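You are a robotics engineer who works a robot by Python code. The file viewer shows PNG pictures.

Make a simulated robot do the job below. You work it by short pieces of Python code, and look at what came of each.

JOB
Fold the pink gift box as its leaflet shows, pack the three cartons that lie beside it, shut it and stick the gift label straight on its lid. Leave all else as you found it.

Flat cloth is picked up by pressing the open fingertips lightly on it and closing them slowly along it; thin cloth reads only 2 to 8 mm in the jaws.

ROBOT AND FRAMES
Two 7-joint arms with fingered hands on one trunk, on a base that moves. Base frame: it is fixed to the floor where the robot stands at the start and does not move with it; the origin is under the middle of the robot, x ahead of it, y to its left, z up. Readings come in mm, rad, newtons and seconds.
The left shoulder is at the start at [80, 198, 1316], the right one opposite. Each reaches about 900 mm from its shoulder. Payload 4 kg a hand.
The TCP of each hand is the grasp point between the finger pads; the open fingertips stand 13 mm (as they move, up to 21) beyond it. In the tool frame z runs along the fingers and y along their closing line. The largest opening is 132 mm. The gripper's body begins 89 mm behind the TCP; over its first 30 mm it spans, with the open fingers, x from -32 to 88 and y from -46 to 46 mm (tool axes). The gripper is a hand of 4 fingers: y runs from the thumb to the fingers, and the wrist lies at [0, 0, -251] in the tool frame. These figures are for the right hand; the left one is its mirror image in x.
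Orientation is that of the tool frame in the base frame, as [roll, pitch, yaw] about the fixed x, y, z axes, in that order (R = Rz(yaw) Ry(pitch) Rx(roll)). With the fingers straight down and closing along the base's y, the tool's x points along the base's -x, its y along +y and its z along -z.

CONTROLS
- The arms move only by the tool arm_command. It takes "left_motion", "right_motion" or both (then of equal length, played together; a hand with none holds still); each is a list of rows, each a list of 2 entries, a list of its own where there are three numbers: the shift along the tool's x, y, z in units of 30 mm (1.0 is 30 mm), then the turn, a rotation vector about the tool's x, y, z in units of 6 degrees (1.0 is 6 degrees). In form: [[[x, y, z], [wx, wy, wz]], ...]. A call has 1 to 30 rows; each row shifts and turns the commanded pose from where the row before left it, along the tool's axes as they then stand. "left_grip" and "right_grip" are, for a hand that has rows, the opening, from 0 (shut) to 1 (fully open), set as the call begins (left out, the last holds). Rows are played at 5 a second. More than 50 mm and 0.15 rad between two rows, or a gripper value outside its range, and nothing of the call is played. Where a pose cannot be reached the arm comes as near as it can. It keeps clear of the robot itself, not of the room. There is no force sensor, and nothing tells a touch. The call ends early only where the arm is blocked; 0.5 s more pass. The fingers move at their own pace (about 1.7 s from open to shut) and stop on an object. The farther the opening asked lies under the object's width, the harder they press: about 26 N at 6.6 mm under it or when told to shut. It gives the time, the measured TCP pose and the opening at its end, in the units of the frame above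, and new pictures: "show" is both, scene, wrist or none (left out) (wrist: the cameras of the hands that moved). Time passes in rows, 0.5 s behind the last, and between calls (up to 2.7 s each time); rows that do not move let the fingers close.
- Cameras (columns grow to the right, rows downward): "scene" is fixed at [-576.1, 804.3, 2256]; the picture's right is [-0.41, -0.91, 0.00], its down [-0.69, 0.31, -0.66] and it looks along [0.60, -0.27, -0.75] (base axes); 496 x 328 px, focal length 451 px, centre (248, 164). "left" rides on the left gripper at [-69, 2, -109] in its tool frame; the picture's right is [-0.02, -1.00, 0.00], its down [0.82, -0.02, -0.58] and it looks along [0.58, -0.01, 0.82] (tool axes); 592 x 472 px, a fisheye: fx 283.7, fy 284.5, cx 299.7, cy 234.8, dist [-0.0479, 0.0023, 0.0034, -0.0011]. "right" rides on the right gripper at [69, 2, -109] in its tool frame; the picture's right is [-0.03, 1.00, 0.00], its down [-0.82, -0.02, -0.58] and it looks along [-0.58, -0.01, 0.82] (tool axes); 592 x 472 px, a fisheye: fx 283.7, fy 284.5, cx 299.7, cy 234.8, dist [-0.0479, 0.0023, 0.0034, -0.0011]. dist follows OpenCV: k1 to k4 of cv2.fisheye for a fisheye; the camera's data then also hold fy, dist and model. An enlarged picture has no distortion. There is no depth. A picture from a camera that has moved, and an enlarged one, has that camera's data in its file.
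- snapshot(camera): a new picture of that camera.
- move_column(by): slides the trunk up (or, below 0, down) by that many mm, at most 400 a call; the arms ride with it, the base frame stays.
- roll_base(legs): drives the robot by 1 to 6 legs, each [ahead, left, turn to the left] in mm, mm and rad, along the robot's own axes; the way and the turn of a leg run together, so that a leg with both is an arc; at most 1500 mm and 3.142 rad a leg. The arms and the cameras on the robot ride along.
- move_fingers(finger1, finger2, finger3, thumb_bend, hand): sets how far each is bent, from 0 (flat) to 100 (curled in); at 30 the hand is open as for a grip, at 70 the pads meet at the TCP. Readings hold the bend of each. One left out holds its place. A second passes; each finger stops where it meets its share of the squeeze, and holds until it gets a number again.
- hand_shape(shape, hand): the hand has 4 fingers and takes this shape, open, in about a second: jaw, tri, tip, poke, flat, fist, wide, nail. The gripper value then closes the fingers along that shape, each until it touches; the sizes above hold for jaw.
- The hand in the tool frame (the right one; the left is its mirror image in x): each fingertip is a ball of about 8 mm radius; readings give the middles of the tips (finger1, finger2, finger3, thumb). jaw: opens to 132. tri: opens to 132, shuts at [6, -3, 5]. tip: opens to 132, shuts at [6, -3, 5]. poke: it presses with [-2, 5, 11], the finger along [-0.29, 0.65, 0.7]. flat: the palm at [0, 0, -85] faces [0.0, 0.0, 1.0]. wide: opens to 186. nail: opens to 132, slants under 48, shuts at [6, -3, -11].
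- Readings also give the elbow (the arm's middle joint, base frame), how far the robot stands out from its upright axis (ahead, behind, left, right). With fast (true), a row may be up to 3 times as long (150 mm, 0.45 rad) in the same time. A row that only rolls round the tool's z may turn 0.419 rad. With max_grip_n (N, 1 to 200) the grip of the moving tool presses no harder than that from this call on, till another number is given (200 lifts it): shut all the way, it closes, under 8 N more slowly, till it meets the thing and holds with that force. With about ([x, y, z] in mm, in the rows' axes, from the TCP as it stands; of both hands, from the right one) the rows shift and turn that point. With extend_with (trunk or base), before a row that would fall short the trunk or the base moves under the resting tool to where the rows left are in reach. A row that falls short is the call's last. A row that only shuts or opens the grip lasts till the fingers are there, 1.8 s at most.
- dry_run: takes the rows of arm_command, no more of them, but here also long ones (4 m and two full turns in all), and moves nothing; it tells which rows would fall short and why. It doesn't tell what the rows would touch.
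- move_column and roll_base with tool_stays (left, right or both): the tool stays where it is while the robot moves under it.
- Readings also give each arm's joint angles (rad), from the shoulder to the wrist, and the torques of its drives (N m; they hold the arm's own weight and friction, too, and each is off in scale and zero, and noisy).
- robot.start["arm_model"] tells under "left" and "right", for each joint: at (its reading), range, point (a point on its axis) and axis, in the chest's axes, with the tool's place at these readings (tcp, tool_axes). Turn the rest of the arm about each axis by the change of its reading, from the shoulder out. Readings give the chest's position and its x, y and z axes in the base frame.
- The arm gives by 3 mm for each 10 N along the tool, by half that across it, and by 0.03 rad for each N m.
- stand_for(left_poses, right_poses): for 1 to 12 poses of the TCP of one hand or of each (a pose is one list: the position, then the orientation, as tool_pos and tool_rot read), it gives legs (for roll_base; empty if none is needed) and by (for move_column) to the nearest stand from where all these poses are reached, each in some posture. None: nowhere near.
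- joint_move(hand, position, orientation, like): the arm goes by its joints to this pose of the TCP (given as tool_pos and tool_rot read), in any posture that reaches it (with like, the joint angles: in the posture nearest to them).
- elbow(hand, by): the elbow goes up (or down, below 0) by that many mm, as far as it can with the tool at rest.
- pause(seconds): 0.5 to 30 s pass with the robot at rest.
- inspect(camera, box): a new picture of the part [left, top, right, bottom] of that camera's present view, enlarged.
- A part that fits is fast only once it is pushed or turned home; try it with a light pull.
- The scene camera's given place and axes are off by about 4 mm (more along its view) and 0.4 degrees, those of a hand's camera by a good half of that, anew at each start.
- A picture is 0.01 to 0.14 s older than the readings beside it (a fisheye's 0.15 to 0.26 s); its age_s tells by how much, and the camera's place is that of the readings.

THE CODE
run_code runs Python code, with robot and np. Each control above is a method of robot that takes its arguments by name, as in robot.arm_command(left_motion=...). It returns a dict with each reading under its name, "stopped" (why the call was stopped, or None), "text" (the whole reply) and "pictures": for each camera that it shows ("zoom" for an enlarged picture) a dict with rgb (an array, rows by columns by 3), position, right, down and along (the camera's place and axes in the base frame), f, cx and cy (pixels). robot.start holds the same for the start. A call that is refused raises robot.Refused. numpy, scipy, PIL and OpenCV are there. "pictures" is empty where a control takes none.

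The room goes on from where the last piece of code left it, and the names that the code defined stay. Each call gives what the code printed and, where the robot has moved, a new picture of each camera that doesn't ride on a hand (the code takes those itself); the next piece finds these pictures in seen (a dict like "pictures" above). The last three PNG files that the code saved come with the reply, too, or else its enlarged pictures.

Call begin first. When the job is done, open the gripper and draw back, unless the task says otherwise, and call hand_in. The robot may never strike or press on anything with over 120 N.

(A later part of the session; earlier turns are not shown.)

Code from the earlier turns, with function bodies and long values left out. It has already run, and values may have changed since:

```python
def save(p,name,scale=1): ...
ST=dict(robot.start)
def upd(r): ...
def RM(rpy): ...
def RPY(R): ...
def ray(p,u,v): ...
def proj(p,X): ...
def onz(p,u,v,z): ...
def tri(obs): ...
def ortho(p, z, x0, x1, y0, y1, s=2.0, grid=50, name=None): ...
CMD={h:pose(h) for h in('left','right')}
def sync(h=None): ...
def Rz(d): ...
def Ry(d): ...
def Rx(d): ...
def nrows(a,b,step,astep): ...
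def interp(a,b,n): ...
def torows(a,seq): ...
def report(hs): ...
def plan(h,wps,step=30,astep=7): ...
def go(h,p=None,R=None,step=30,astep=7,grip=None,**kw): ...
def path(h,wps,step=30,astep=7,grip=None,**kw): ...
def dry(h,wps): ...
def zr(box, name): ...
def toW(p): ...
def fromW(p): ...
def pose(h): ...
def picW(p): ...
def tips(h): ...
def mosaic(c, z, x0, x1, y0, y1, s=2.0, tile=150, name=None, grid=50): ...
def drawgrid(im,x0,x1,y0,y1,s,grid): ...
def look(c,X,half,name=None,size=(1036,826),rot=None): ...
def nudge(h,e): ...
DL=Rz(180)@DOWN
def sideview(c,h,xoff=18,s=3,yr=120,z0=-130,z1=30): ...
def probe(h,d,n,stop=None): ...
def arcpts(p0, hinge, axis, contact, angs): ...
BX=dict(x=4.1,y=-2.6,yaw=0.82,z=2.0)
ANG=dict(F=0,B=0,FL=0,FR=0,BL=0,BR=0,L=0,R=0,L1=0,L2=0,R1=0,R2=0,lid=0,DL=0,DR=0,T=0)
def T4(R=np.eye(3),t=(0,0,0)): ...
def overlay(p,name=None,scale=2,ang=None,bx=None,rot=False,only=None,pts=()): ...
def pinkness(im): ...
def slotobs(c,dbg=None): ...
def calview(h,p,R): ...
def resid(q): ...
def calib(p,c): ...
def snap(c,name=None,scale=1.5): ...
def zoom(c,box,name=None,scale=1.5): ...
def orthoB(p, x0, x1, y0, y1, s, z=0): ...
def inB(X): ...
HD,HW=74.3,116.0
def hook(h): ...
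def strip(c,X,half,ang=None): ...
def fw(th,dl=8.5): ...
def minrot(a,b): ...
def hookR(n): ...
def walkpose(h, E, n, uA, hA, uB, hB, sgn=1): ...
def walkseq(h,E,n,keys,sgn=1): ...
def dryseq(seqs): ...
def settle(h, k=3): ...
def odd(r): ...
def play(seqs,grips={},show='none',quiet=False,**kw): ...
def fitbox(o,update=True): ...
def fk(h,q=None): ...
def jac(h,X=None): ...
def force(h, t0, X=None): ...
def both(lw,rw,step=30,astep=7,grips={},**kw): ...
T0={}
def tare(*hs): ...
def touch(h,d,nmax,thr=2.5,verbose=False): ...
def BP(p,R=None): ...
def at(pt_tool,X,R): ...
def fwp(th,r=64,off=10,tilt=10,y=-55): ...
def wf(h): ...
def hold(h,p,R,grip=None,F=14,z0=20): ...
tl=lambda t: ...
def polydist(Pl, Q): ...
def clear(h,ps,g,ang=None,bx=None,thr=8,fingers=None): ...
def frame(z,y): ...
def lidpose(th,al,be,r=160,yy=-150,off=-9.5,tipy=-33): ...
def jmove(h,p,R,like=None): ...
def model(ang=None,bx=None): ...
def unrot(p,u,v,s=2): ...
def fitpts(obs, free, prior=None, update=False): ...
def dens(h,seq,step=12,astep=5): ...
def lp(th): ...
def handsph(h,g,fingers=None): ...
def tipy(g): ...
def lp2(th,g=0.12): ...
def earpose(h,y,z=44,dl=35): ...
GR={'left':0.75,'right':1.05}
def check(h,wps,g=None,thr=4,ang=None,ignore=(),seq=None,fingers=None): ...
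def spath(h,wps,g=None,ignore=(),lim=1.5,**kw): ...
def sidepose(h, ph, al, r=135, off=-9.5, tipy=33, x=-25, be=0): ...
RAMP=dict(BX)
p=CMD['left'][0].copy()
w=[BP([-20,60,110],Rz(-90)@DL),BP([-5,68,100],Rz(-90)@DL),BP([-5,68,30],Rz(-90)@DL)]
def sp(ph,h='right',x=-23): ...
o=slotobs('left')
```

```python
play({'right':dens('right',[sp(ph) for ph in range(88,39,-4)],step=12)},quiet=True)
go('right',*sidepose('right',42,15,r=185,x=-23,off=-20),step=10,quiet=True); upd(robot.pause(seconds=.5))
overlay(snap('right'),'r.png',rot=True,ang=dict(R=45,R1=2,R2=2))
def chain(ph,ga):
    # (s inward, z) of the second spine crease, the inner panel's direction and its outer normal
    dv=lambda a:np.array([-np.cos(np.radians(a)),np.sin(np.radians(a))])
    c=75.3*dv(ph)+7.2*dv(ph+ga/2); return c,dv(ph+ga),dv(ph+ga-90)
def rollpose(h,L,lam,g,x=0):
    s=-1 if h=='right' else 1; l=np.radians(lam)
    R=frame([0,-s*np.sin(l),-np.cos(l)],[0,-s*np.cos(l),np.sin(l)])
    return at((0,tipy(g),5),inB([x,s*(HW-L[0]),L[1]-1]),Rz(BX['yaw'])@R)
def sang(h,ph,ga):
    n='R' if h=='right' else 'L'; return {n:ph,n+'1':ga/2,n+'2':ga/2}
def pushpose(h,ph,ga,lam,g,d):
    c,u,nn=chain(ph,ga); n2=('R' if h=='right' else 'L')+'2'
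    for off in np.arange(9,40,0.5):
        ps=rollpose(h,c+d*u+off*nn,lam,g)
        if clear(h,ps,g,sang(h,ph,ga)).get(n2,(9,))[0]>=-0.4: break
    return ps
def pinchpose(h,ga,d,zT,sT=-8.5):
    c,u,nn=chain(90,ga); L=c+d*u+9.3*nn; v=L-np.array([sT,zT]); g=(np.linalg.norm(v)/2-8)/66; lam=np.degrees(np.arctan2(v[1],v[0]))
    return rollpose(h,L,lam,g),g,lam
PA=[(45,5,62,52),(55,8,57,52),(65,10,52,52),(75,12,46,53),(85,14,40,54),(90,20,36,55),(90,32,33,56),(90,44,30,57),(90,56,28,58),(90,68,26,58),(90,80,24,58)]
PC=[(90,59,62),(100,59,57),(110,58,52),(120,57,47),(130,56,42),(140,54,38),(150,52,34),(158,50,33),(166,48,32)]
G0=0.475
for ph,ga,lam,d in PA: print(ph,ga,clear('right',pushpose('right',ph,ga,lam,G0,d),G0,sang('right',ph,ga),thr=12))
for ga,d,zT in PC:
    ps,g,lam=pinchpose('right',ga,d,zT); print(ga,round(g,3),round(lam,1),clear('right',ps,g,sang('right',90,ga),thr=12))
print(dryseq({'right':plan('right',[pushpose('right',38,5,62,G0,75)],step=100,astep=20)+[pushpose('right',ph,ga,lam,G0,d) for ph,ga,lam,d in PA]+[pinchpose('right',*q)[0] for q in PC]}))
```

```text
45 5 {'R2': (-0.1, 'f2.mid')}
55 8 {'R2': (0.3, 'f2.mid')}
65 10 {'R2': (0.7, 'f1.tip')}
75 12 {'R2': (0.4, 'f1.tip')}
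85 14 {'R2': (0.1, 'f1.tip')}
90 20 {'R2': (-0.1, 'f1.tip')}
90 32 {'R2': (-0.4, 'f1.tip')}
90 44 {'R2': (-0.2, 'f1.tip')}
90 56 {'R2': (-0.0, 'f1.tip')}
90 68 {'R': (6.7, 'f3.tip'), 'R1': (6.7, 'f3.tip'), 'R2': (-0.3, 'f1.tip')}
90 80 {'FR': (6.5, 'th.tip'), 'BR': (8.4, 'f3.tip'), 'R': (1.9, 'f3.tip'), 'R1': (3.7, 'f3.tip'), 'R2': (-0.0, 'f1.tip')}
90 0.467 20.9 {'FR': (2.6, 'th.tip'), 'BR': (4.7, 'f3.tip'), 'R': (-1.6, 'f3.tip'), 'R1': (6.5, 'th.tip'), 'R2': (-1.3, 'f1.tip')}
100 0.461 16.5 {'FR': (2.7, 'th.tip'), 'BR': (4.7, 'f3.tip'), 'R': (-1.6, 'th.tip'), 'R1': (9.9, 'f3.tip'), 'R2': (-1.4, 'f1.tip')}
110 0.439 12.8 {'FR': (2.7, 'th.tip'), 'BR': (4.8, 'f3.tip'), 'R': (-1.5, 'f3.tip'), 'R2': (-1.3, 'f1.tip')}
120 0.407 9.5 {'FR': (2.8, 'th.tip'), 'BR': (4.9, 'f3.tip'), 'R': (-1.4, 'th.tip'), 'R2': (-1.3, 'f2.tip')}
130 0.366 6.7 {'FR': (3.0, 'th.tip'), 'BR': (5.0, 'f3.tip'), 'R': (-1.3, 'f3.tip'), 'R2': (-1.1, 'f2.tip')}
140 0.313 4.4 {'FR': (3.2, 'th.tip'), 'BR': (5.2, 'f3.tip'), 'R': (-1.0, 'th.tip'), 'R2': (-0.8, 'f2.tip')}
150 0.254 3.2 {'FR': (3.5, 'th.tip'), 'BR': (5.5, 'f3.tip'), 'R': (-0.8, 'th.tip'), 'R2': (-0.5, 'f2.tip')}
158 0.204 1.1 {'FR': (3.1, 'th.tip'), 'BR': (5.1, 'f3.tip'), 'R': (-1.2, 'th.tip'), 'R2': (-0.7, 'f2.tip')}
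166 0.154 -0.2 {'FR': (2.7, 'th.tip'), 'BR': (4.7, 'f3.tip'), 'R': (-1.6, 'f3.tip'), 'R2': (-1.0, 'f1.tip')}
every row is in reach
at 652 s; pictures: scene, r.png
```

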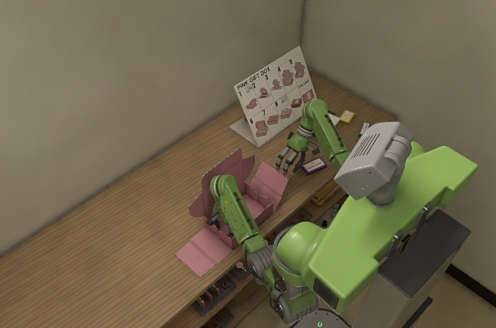

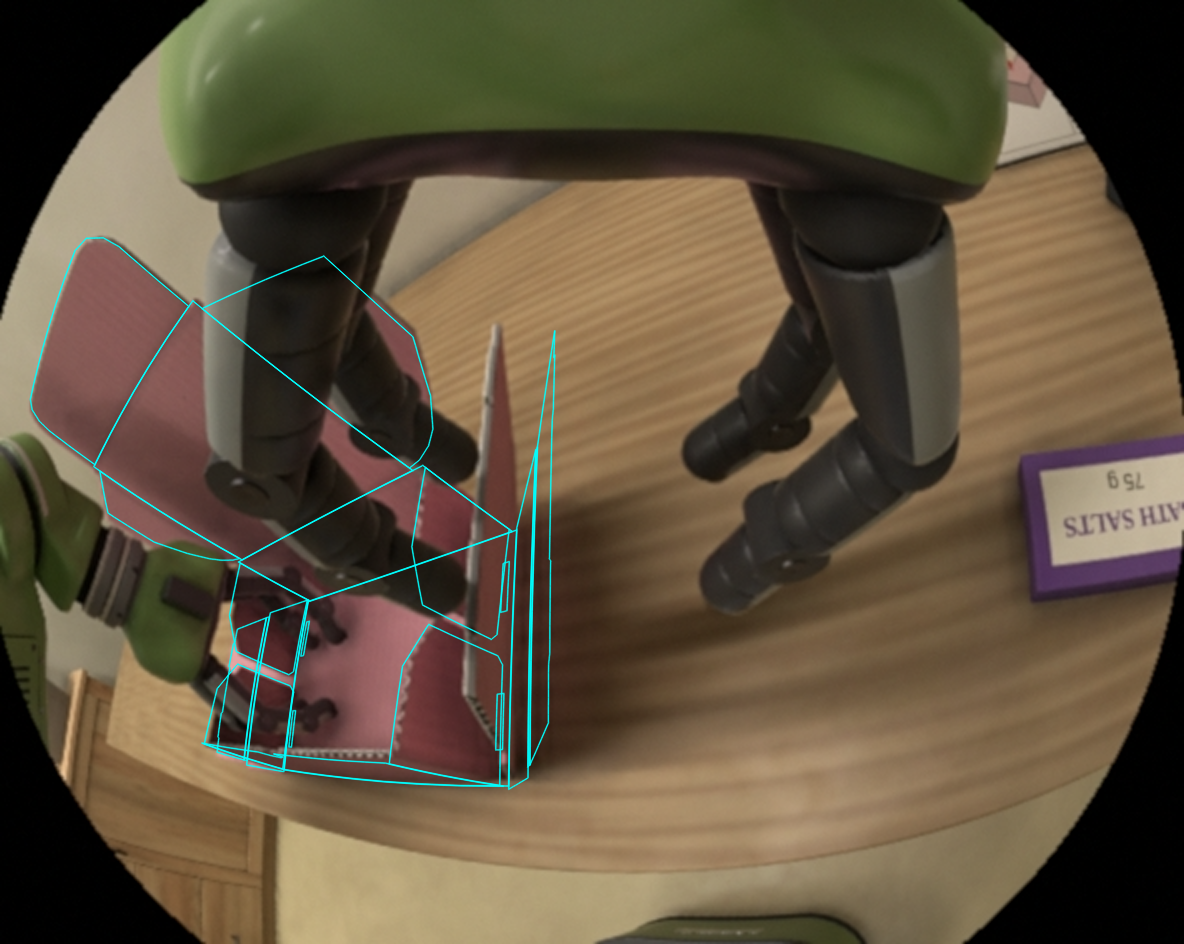

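```python
ANG.update(R=52,R1=4,R2=4)
w=[sidepose('right',45,15,r=205,x=-10,off=-20),pushpose('right',38,5,60,G0,100),pushpose('right',40,5,62,G0,52)]
print(check('right',w,g=G0,thr=15))
spath('right',w,g=G0,grip=G0,quiet=True,max_grip_n=10)
seq=dens('right',[pushpose('right',ph,ga,lam,G0,d) for ph,ga,lam,d in PA[:7]],step=8,astep=4)
play({'right':seq})
overlay(snap('right'),'a.png',rot=True,ang=sang('right',90,32))
seq=dens('right',[pushpose('right',ph,ga,lam,G0,d) for ph,ga,lam,d in PA[7:]],step=6,astep=4)
play({'right':seq}); print(ST['right_fingertips'])
overlay(snap('right'),'r.png',rot=True,ang=sang('right',90,80)); snap('scene'); look('scene',inB([0,-50,80]),60,'s.png');
```

```text
{'R2': (14.1, 'f1.tip', 0), 'table': (3.1, 'f3.mid', 14)}
right pos [ -82.32 -129.79  116.7 ] err [-0.95  0.21 -1.54] aerr [-0.59 -0.03  0.16] w 62.0 t 659.2
right pos [-84.25 -97.66  89.  ] err [-1.   -1.25 -1.79] aerr [-0.25  0.04  0.39] w 62.7 t 661.3
[[17.2, 40.6, 4.8], [-17.6, 39.2, 4.8], [-17.9, -38.9, 4.7], [19.2, -38.9, 4.9]]
at 661 s; pictures: scene, a.png, r.png, s.png
```

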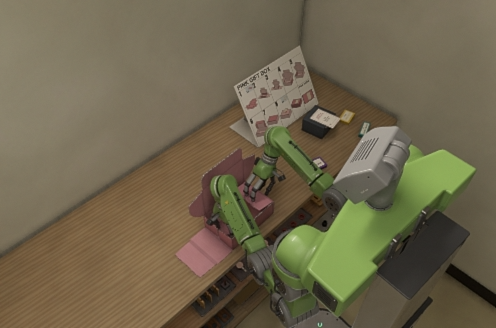

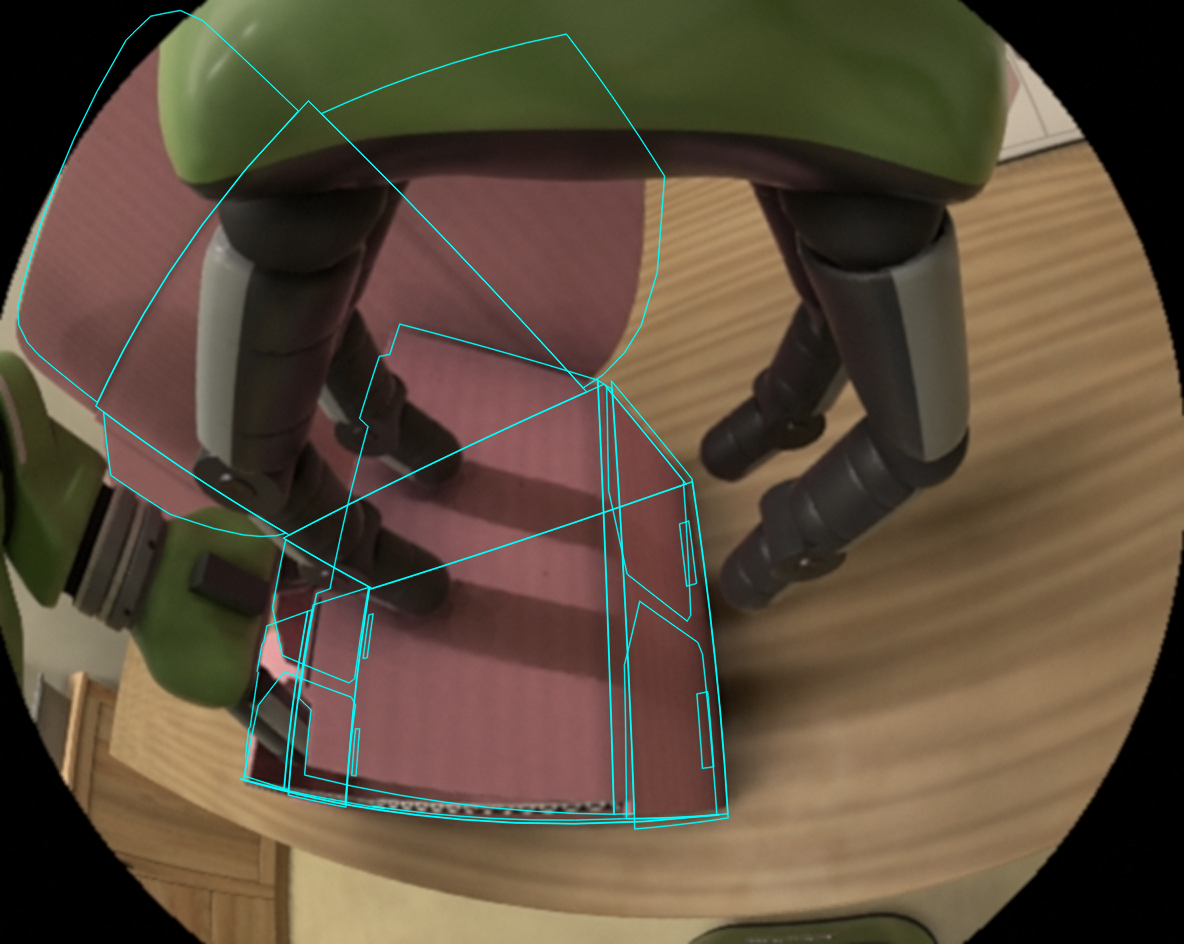

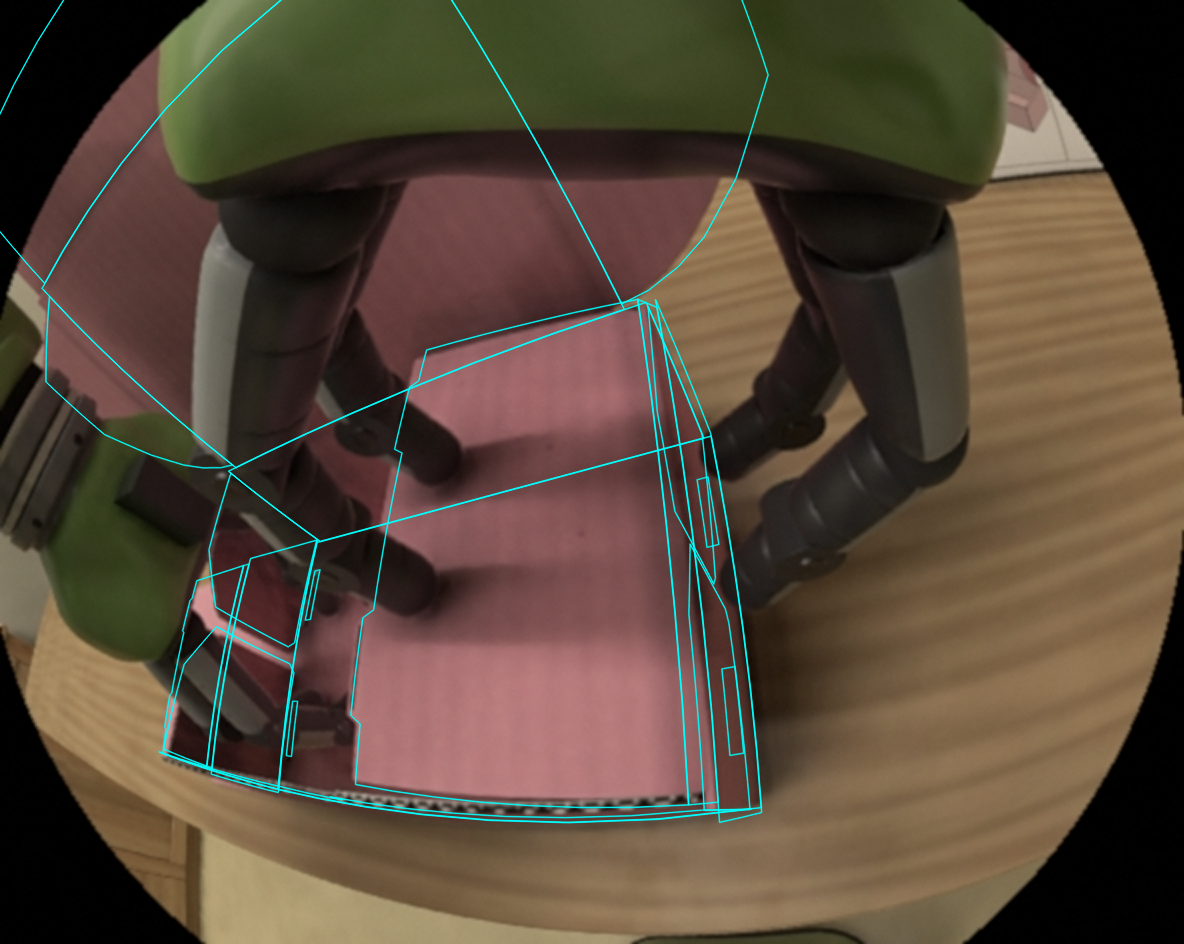

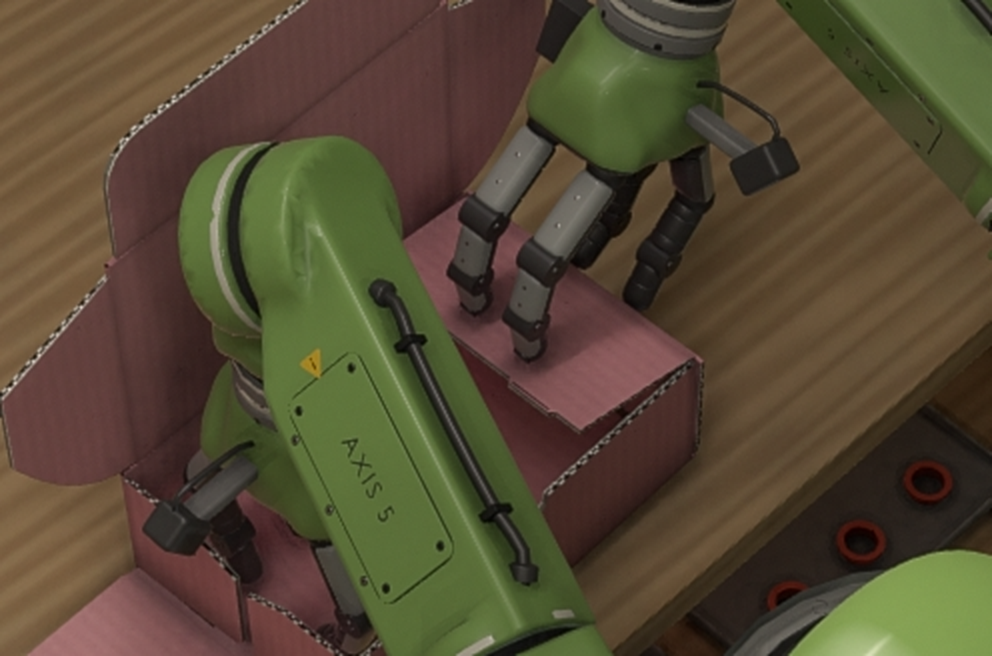

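```python
z=look('right',inB([-72,-75,78]),130,'a.png'); z=look('right',inB([72,-80,78]),90,'b.png')
```

```text
at 661 s; pictures: a.png, b.png
```

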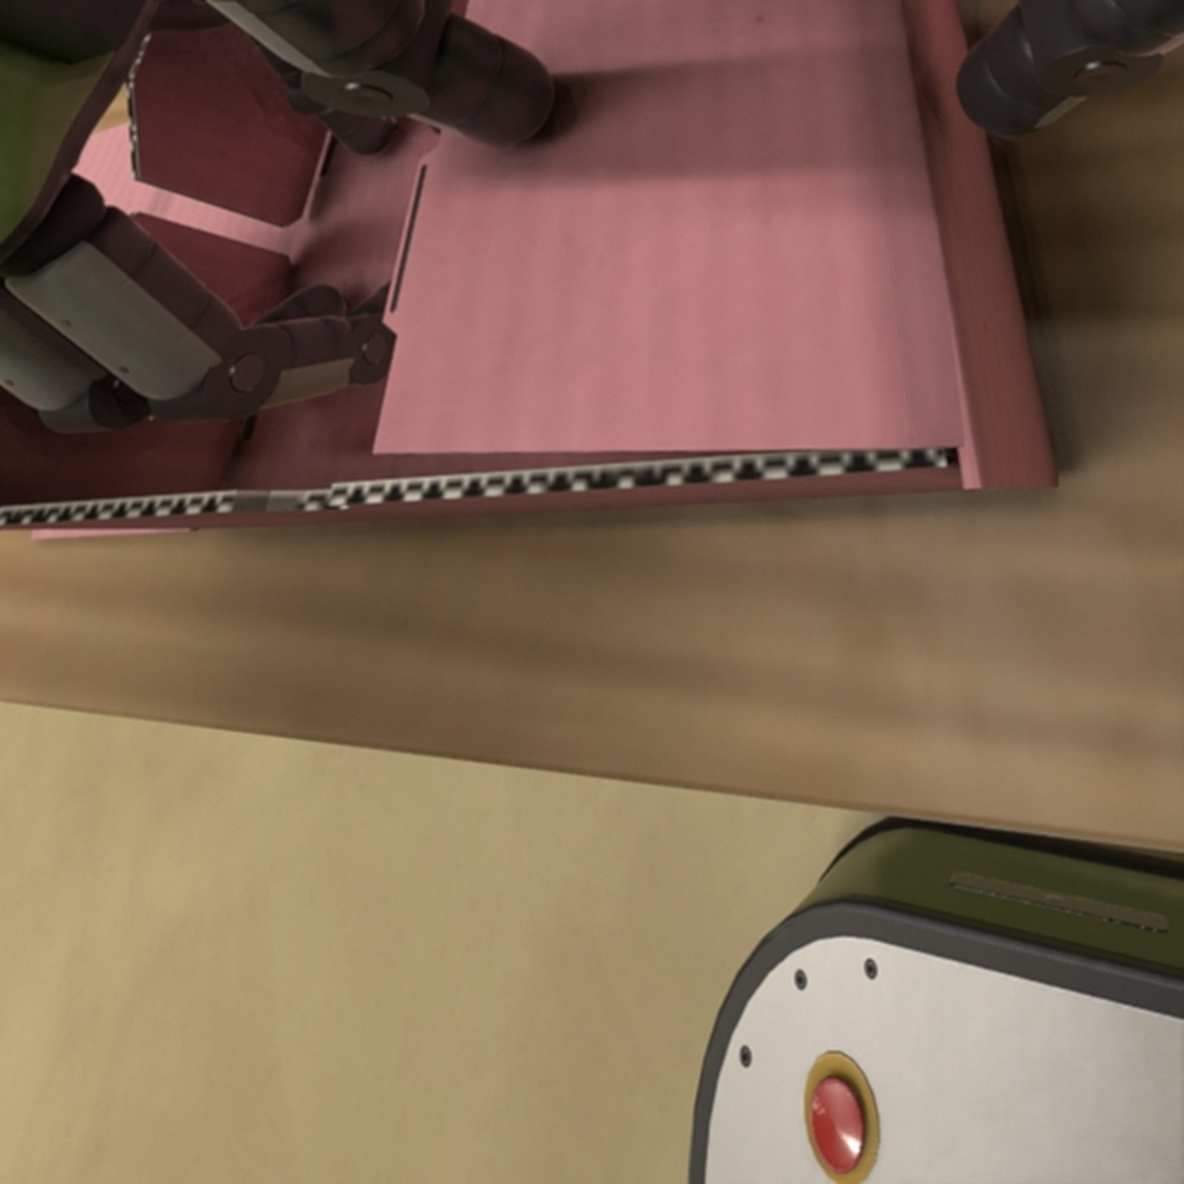

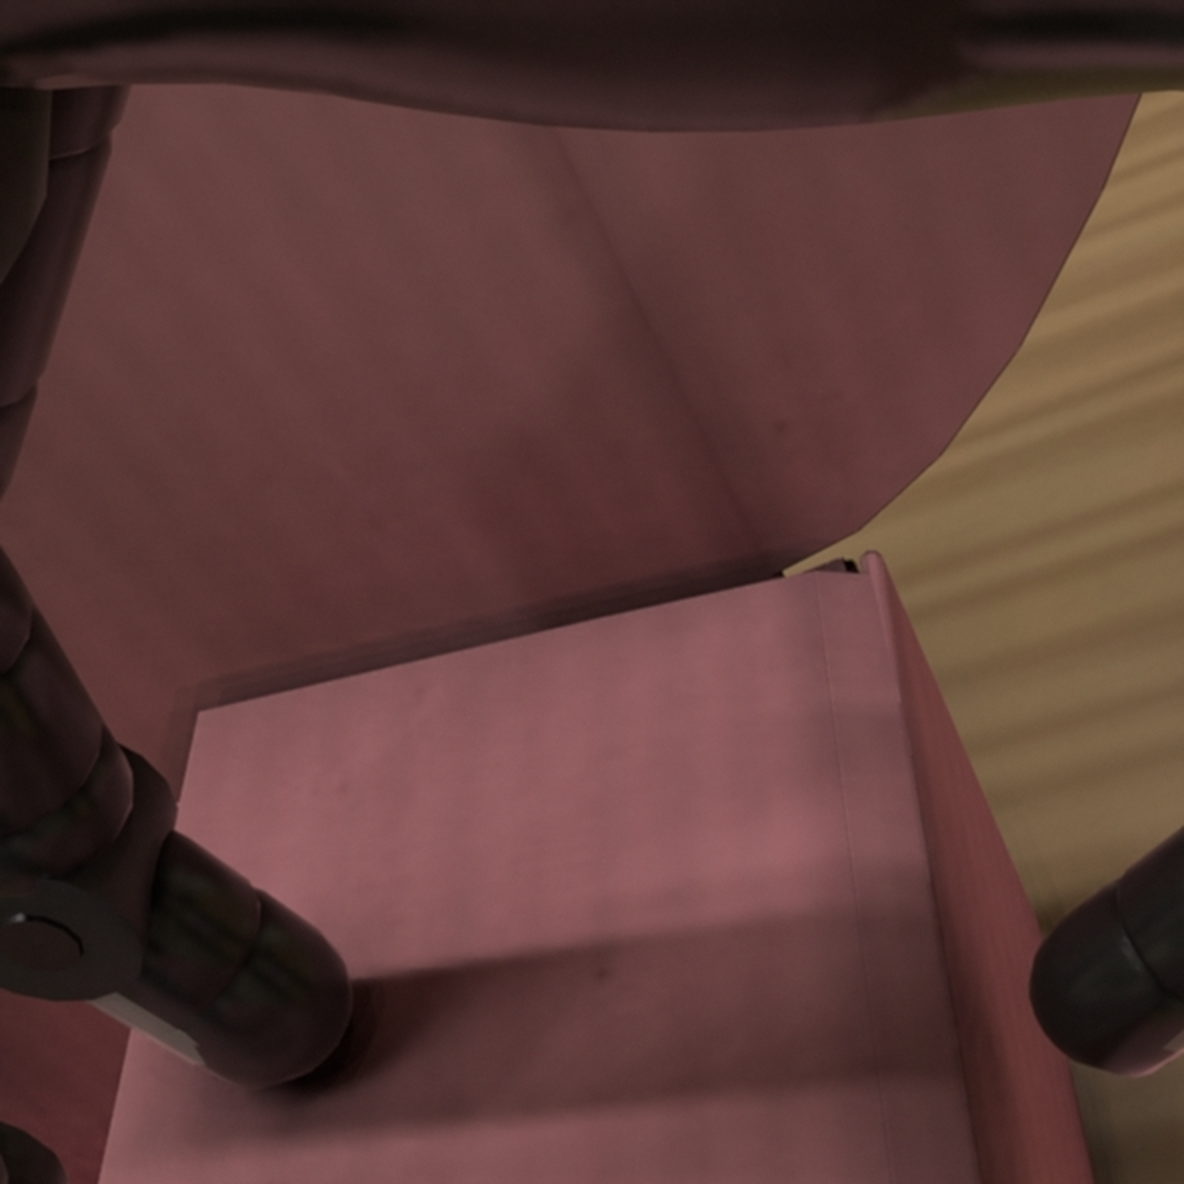

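```python
def pinchstep(h,q,verbose=True):
    ps,g,lam=pinchpose(h,*q)
    play({h:dens(h,[ps],step=4,astep=3)},quiet=True)
    go(h,grip=g,quiet=True); upd(robot.pause(seconds=.5)); GR[h]=g
    if verbose: print(q[0],'asked',round(g*132,1),ST[h+'_width'],np.array(ST[h+'_fingertips'])[:,1],pose(h)[0]-CMD[h][0],force(h,T0[h]))
tare('right')
for q in PC[:6]:
    pinchstep('right',q)
    if q[0]==110: overlay(snap('right'),'a.png',rot=True,ang=dict(R=90,R1=80,R2=30))
overlay(snap('right'),'r.png',rot=True,ang=dict(R=90,R1=88,R2=52)); snap('scene'); look('scene',inB([0,-50,60]),60,'s.png');
```

```text
90 asked 61.7 62.5 [ 39.1  38.9 -38.9 -38.9] [-0.83  0.56 -1.62] [0.31 1.17 0.47]
100 asked 60.9 61.0 [ 37.9  37.1 -38.9 -38.9] [-0.55  0.71 -3.01] [-0.14  1.24  0.82]
110 asked 57.9 59.6 [ 37.7  38.7 -37.4 -36.9] [-0.38 -0.83 -2.14] [0.83 1.33 0.53]
120 asked 53.7 55.3 [ 35.8  36.2 -35.  -34.9] [-0.48  0.46 -2.46] [ 1.12  2.28 -0.59]
130 asked 48.3 48.9 [ 33.7  33.4 -31.7 -32.9] [ 0.83  0.2  -1.7 ] [-0.13  1.95  0.47]
140 asked 41.3 39.3 [ 26.1  26.3 -26.8 -28.5] [ 0.41 -0.41 -2.57] [ 1.37 -0.44 -0.83]
at 675 s; pictures: scene, a.png, r.png, s.png
```

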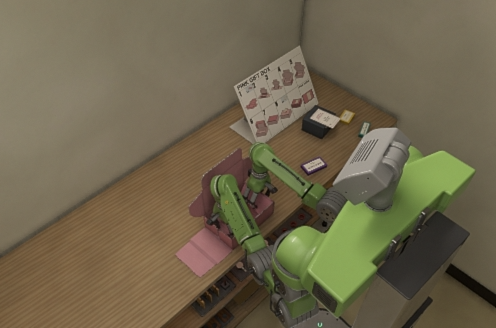

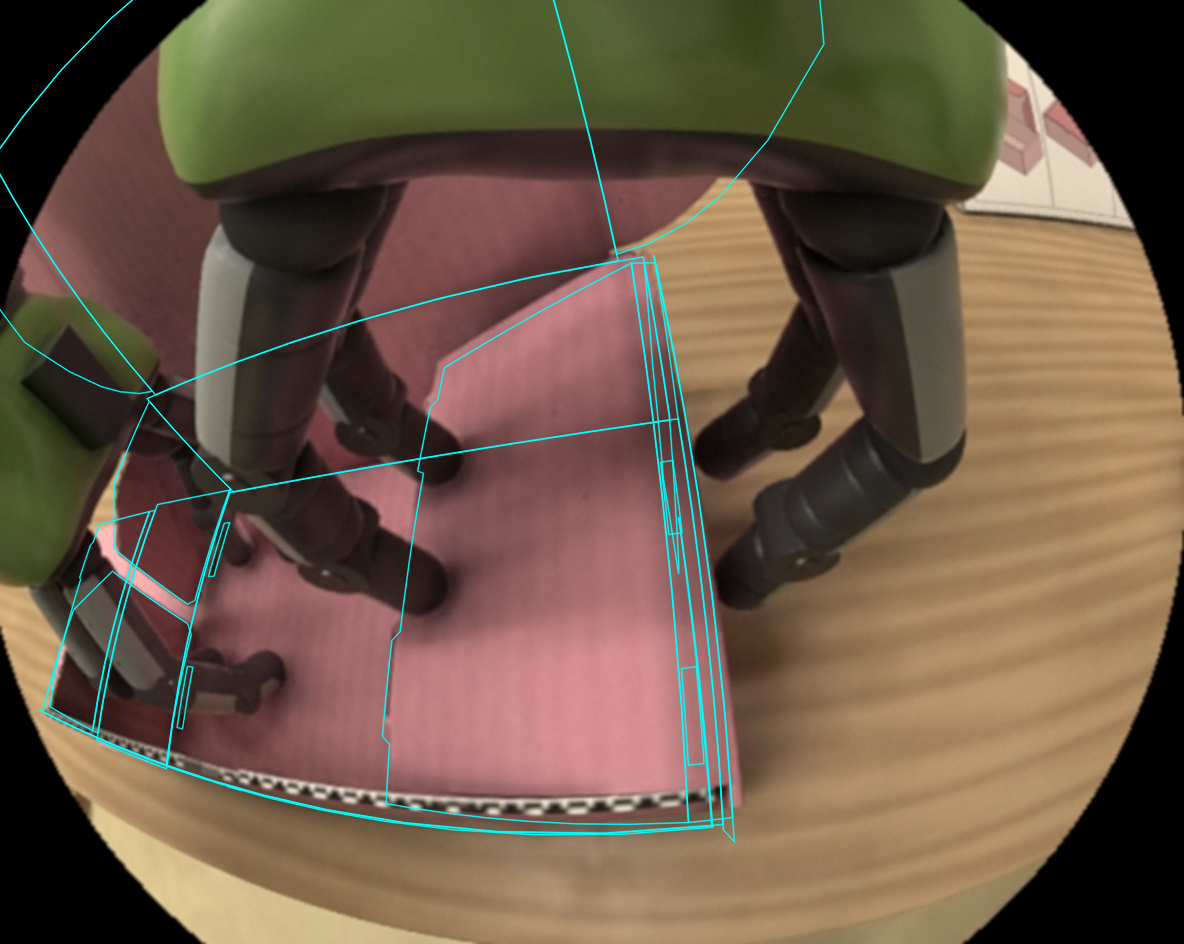

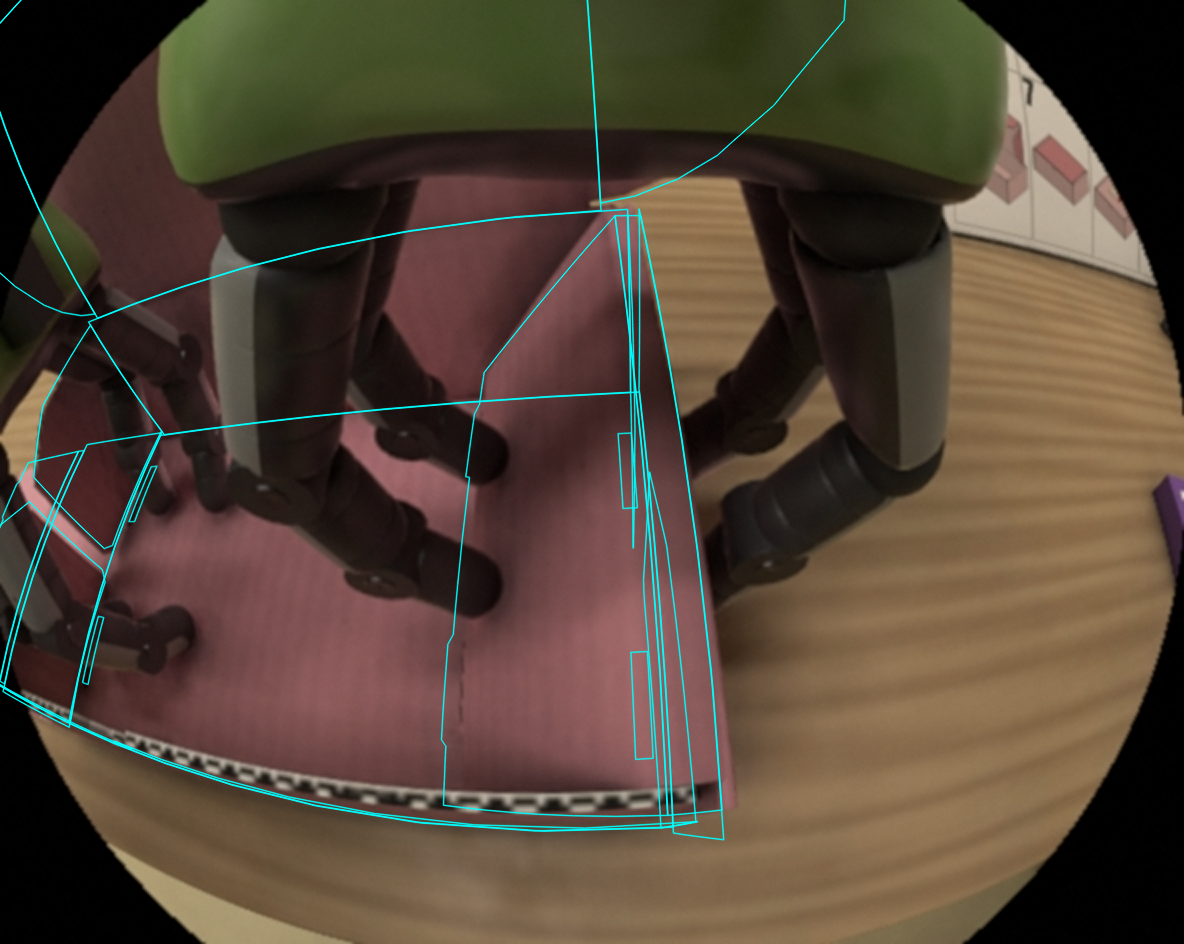

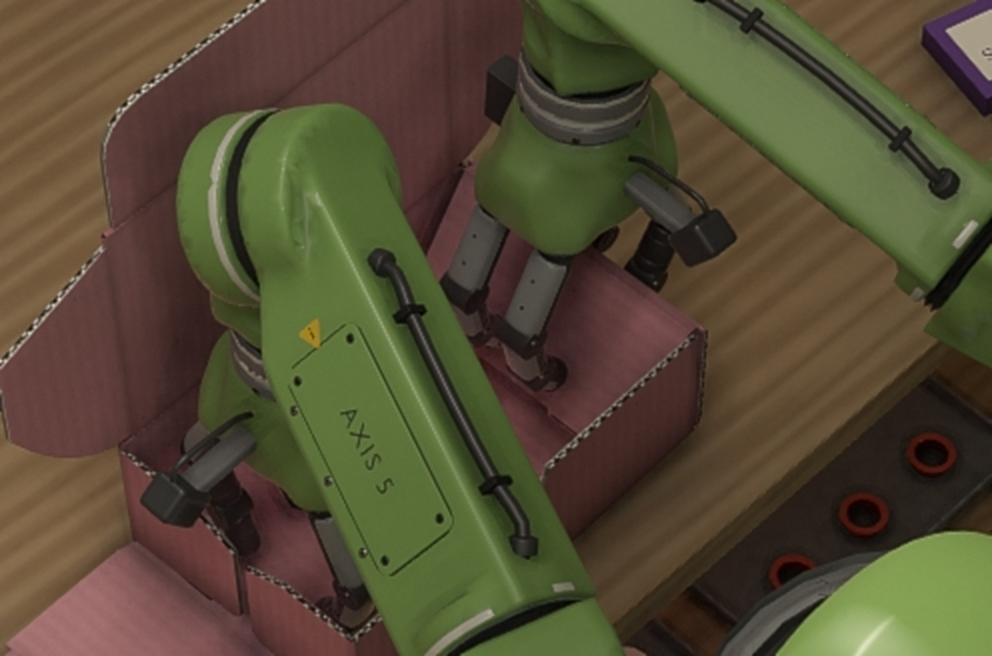

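```python
for q in PC[6:]: pinchstep('right',q)
overlay(snap('right'),'a.png',rot=True,ang=dict(R=90,R1=88,R2=78))
pinchstep('right',(174,48,29)); pinchstep('right',(180,48,27.5))
go('right',grip=0.02,quiet=True); upd(robot.pause(seconds=1)); print(ST['right_width'],np.array(ST['right_fingertips'])[:,1:],force('right',T0['right']))
overlay(snap('right'),'r.png',rot=True,ang=dict(R=90,R1=90,R2=90))
snap('left'); z=look('left',inB([0,-108,10]),80,'l.png',rot=True)
```

```text
150 asked 33.6 29.1 [ 22.   22.9 -21.7 -23.2] [ 0.19 -0.8  -1.68] [ 2.08 -0.22 -1.06]
158 asked 26.9 26.6 [ 20.6  20.7 -19.  -20.4] [-1.12 -0.69 -2.5 ] [ 0.45  0.98 -1.22]
166 asked 20.3 22.1 [ 15.3  15.8 -14.7 -16. ] [-1.42 -0.91 -3.13] [ 1.67 -1.47 -4.64]
174 asked 14.0 21.6 [ 14.7  15.7 -12.8 -13.4] [-0.24  0.89 -0.46] [-0.36  4.32 -0.68]
180 asked 9.0 21.4 [ 14.7  15.7 -12.8 -13.4] [-0.87  1.08  0.4 ] [-3.13  8.07  1.71]
20.6 [[ 14.7   2.7]
 [ 15.7   3.2]
 [-11.8   3. ]
 [-13.4   2.8]] [-2.99  7.78  1.89]
at 689 s; pictures: scene, a.png, r.png, l.png
```

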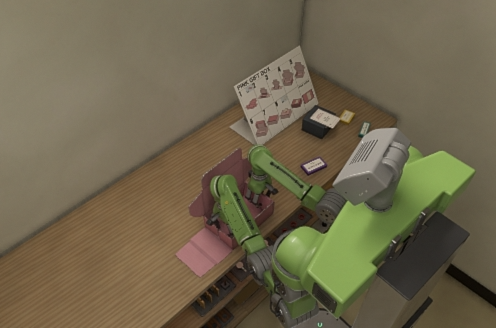

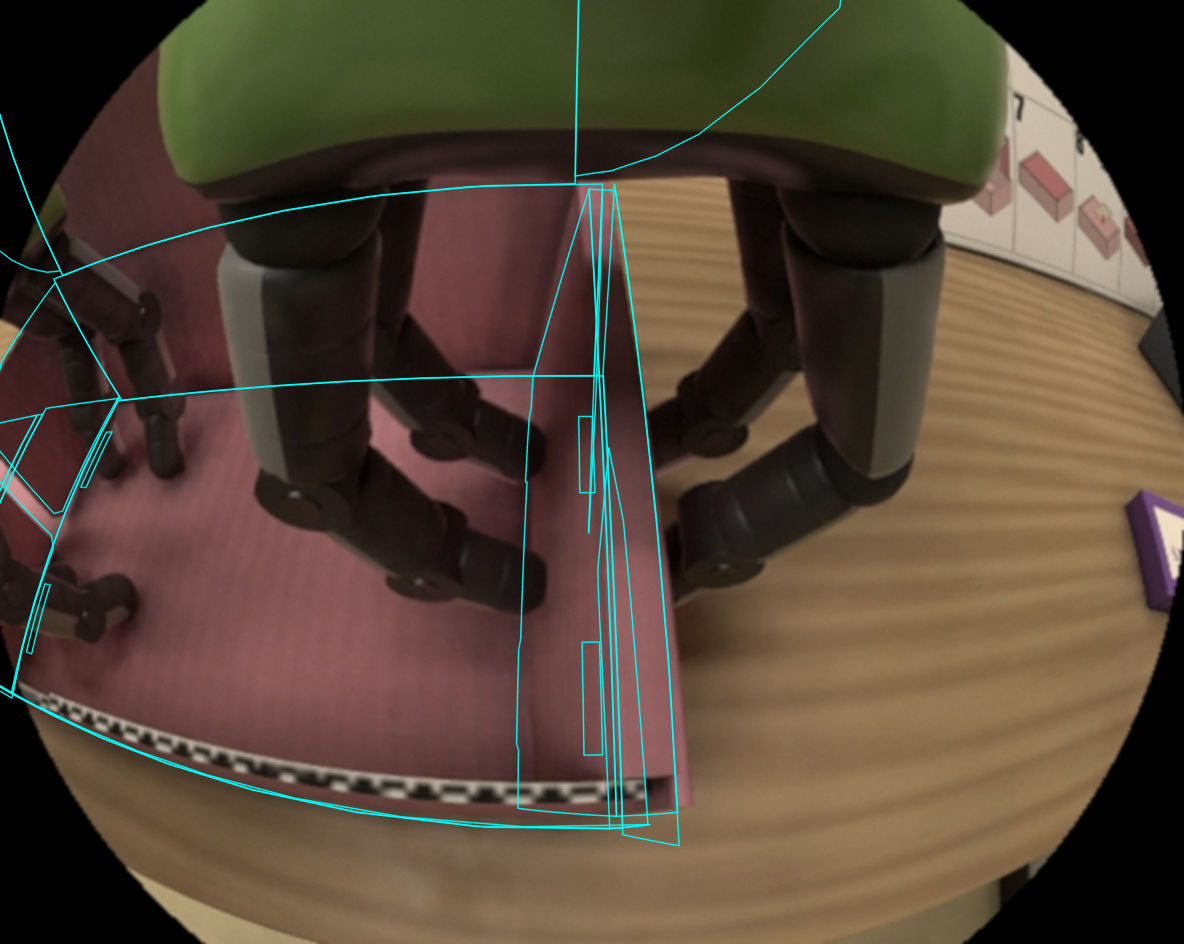

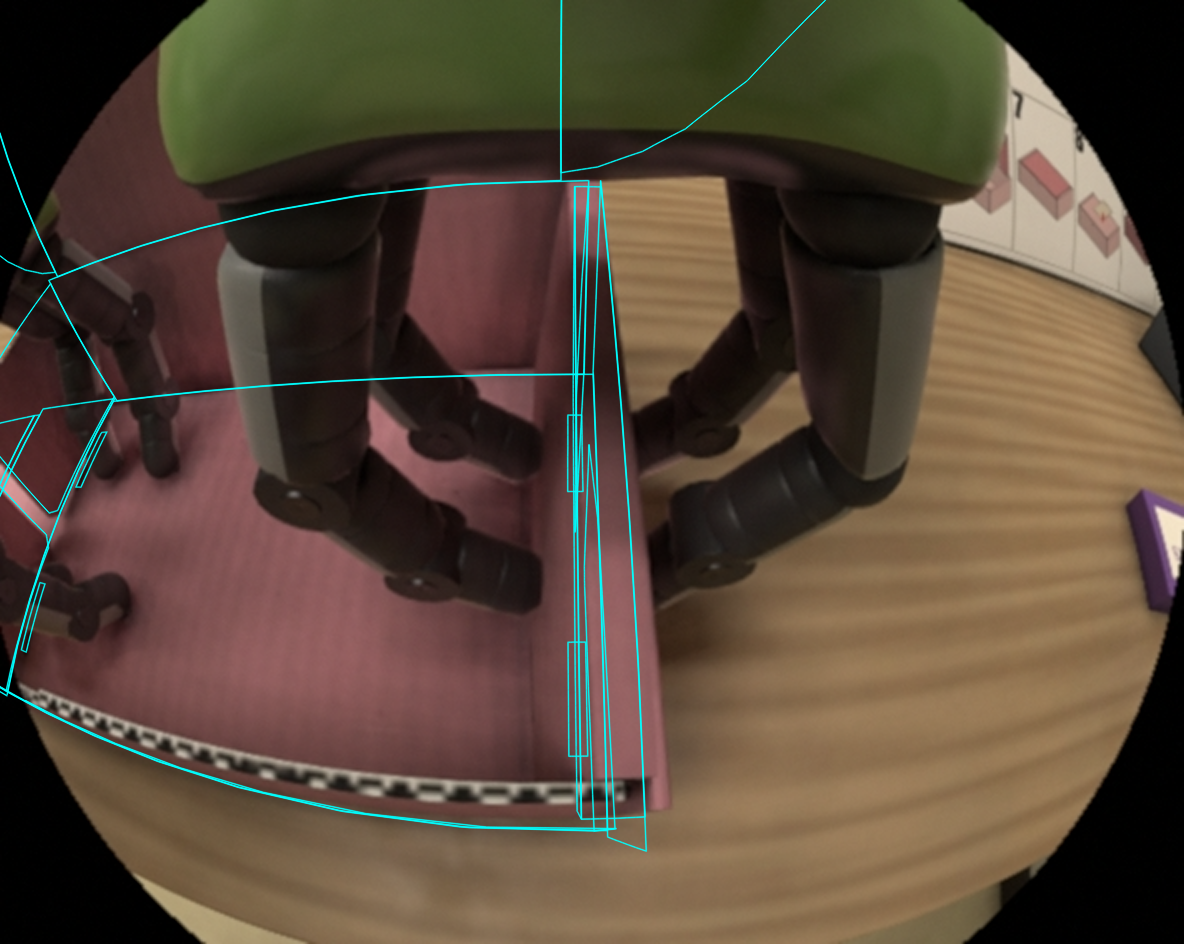

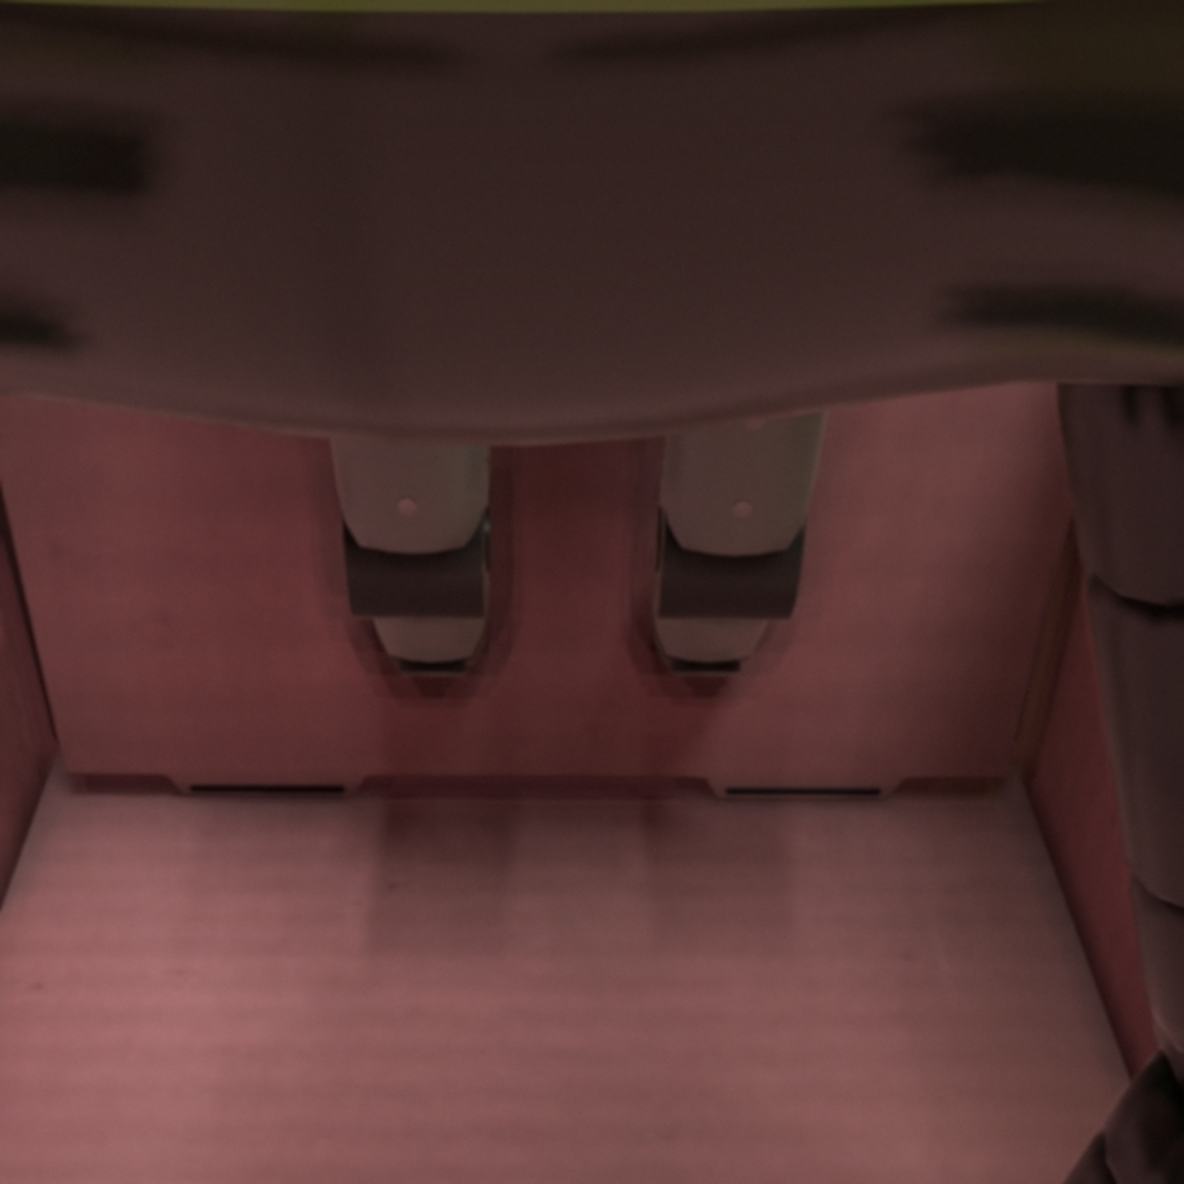

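```python
for F_ in(18,200):
    go('right',grip=0.0,quiet=True,max_grip_n=F_); upd(robot.pause(seconds=1.5)); print(F_,ST['right_width'],np.array(ST['right_fingertips'])[:,1:].ravel(),force('right',T0['right']))
    if ST['right_width']<11: break
overlay(snap('right'),'r.png',rot=True,ang=dict(R=90,R1=90,R2=90))
snap('left'); z=look('left',inB([0,-108,10]),80,'l.png',rot=True)
```

```text
18 16.1 [ 8.9  1.5 11.3  2.2 -8.8  2.6 -9.9  1.5] [-0.69 -0.46  0.12]
200 15.8 [ 9.3  1.6 10.6  1.7 -8.8  2.6 -9.9  1.5] [-0.04  0.16 -1.15]
at 693 s; pictures: scene, r.png, l.png
```

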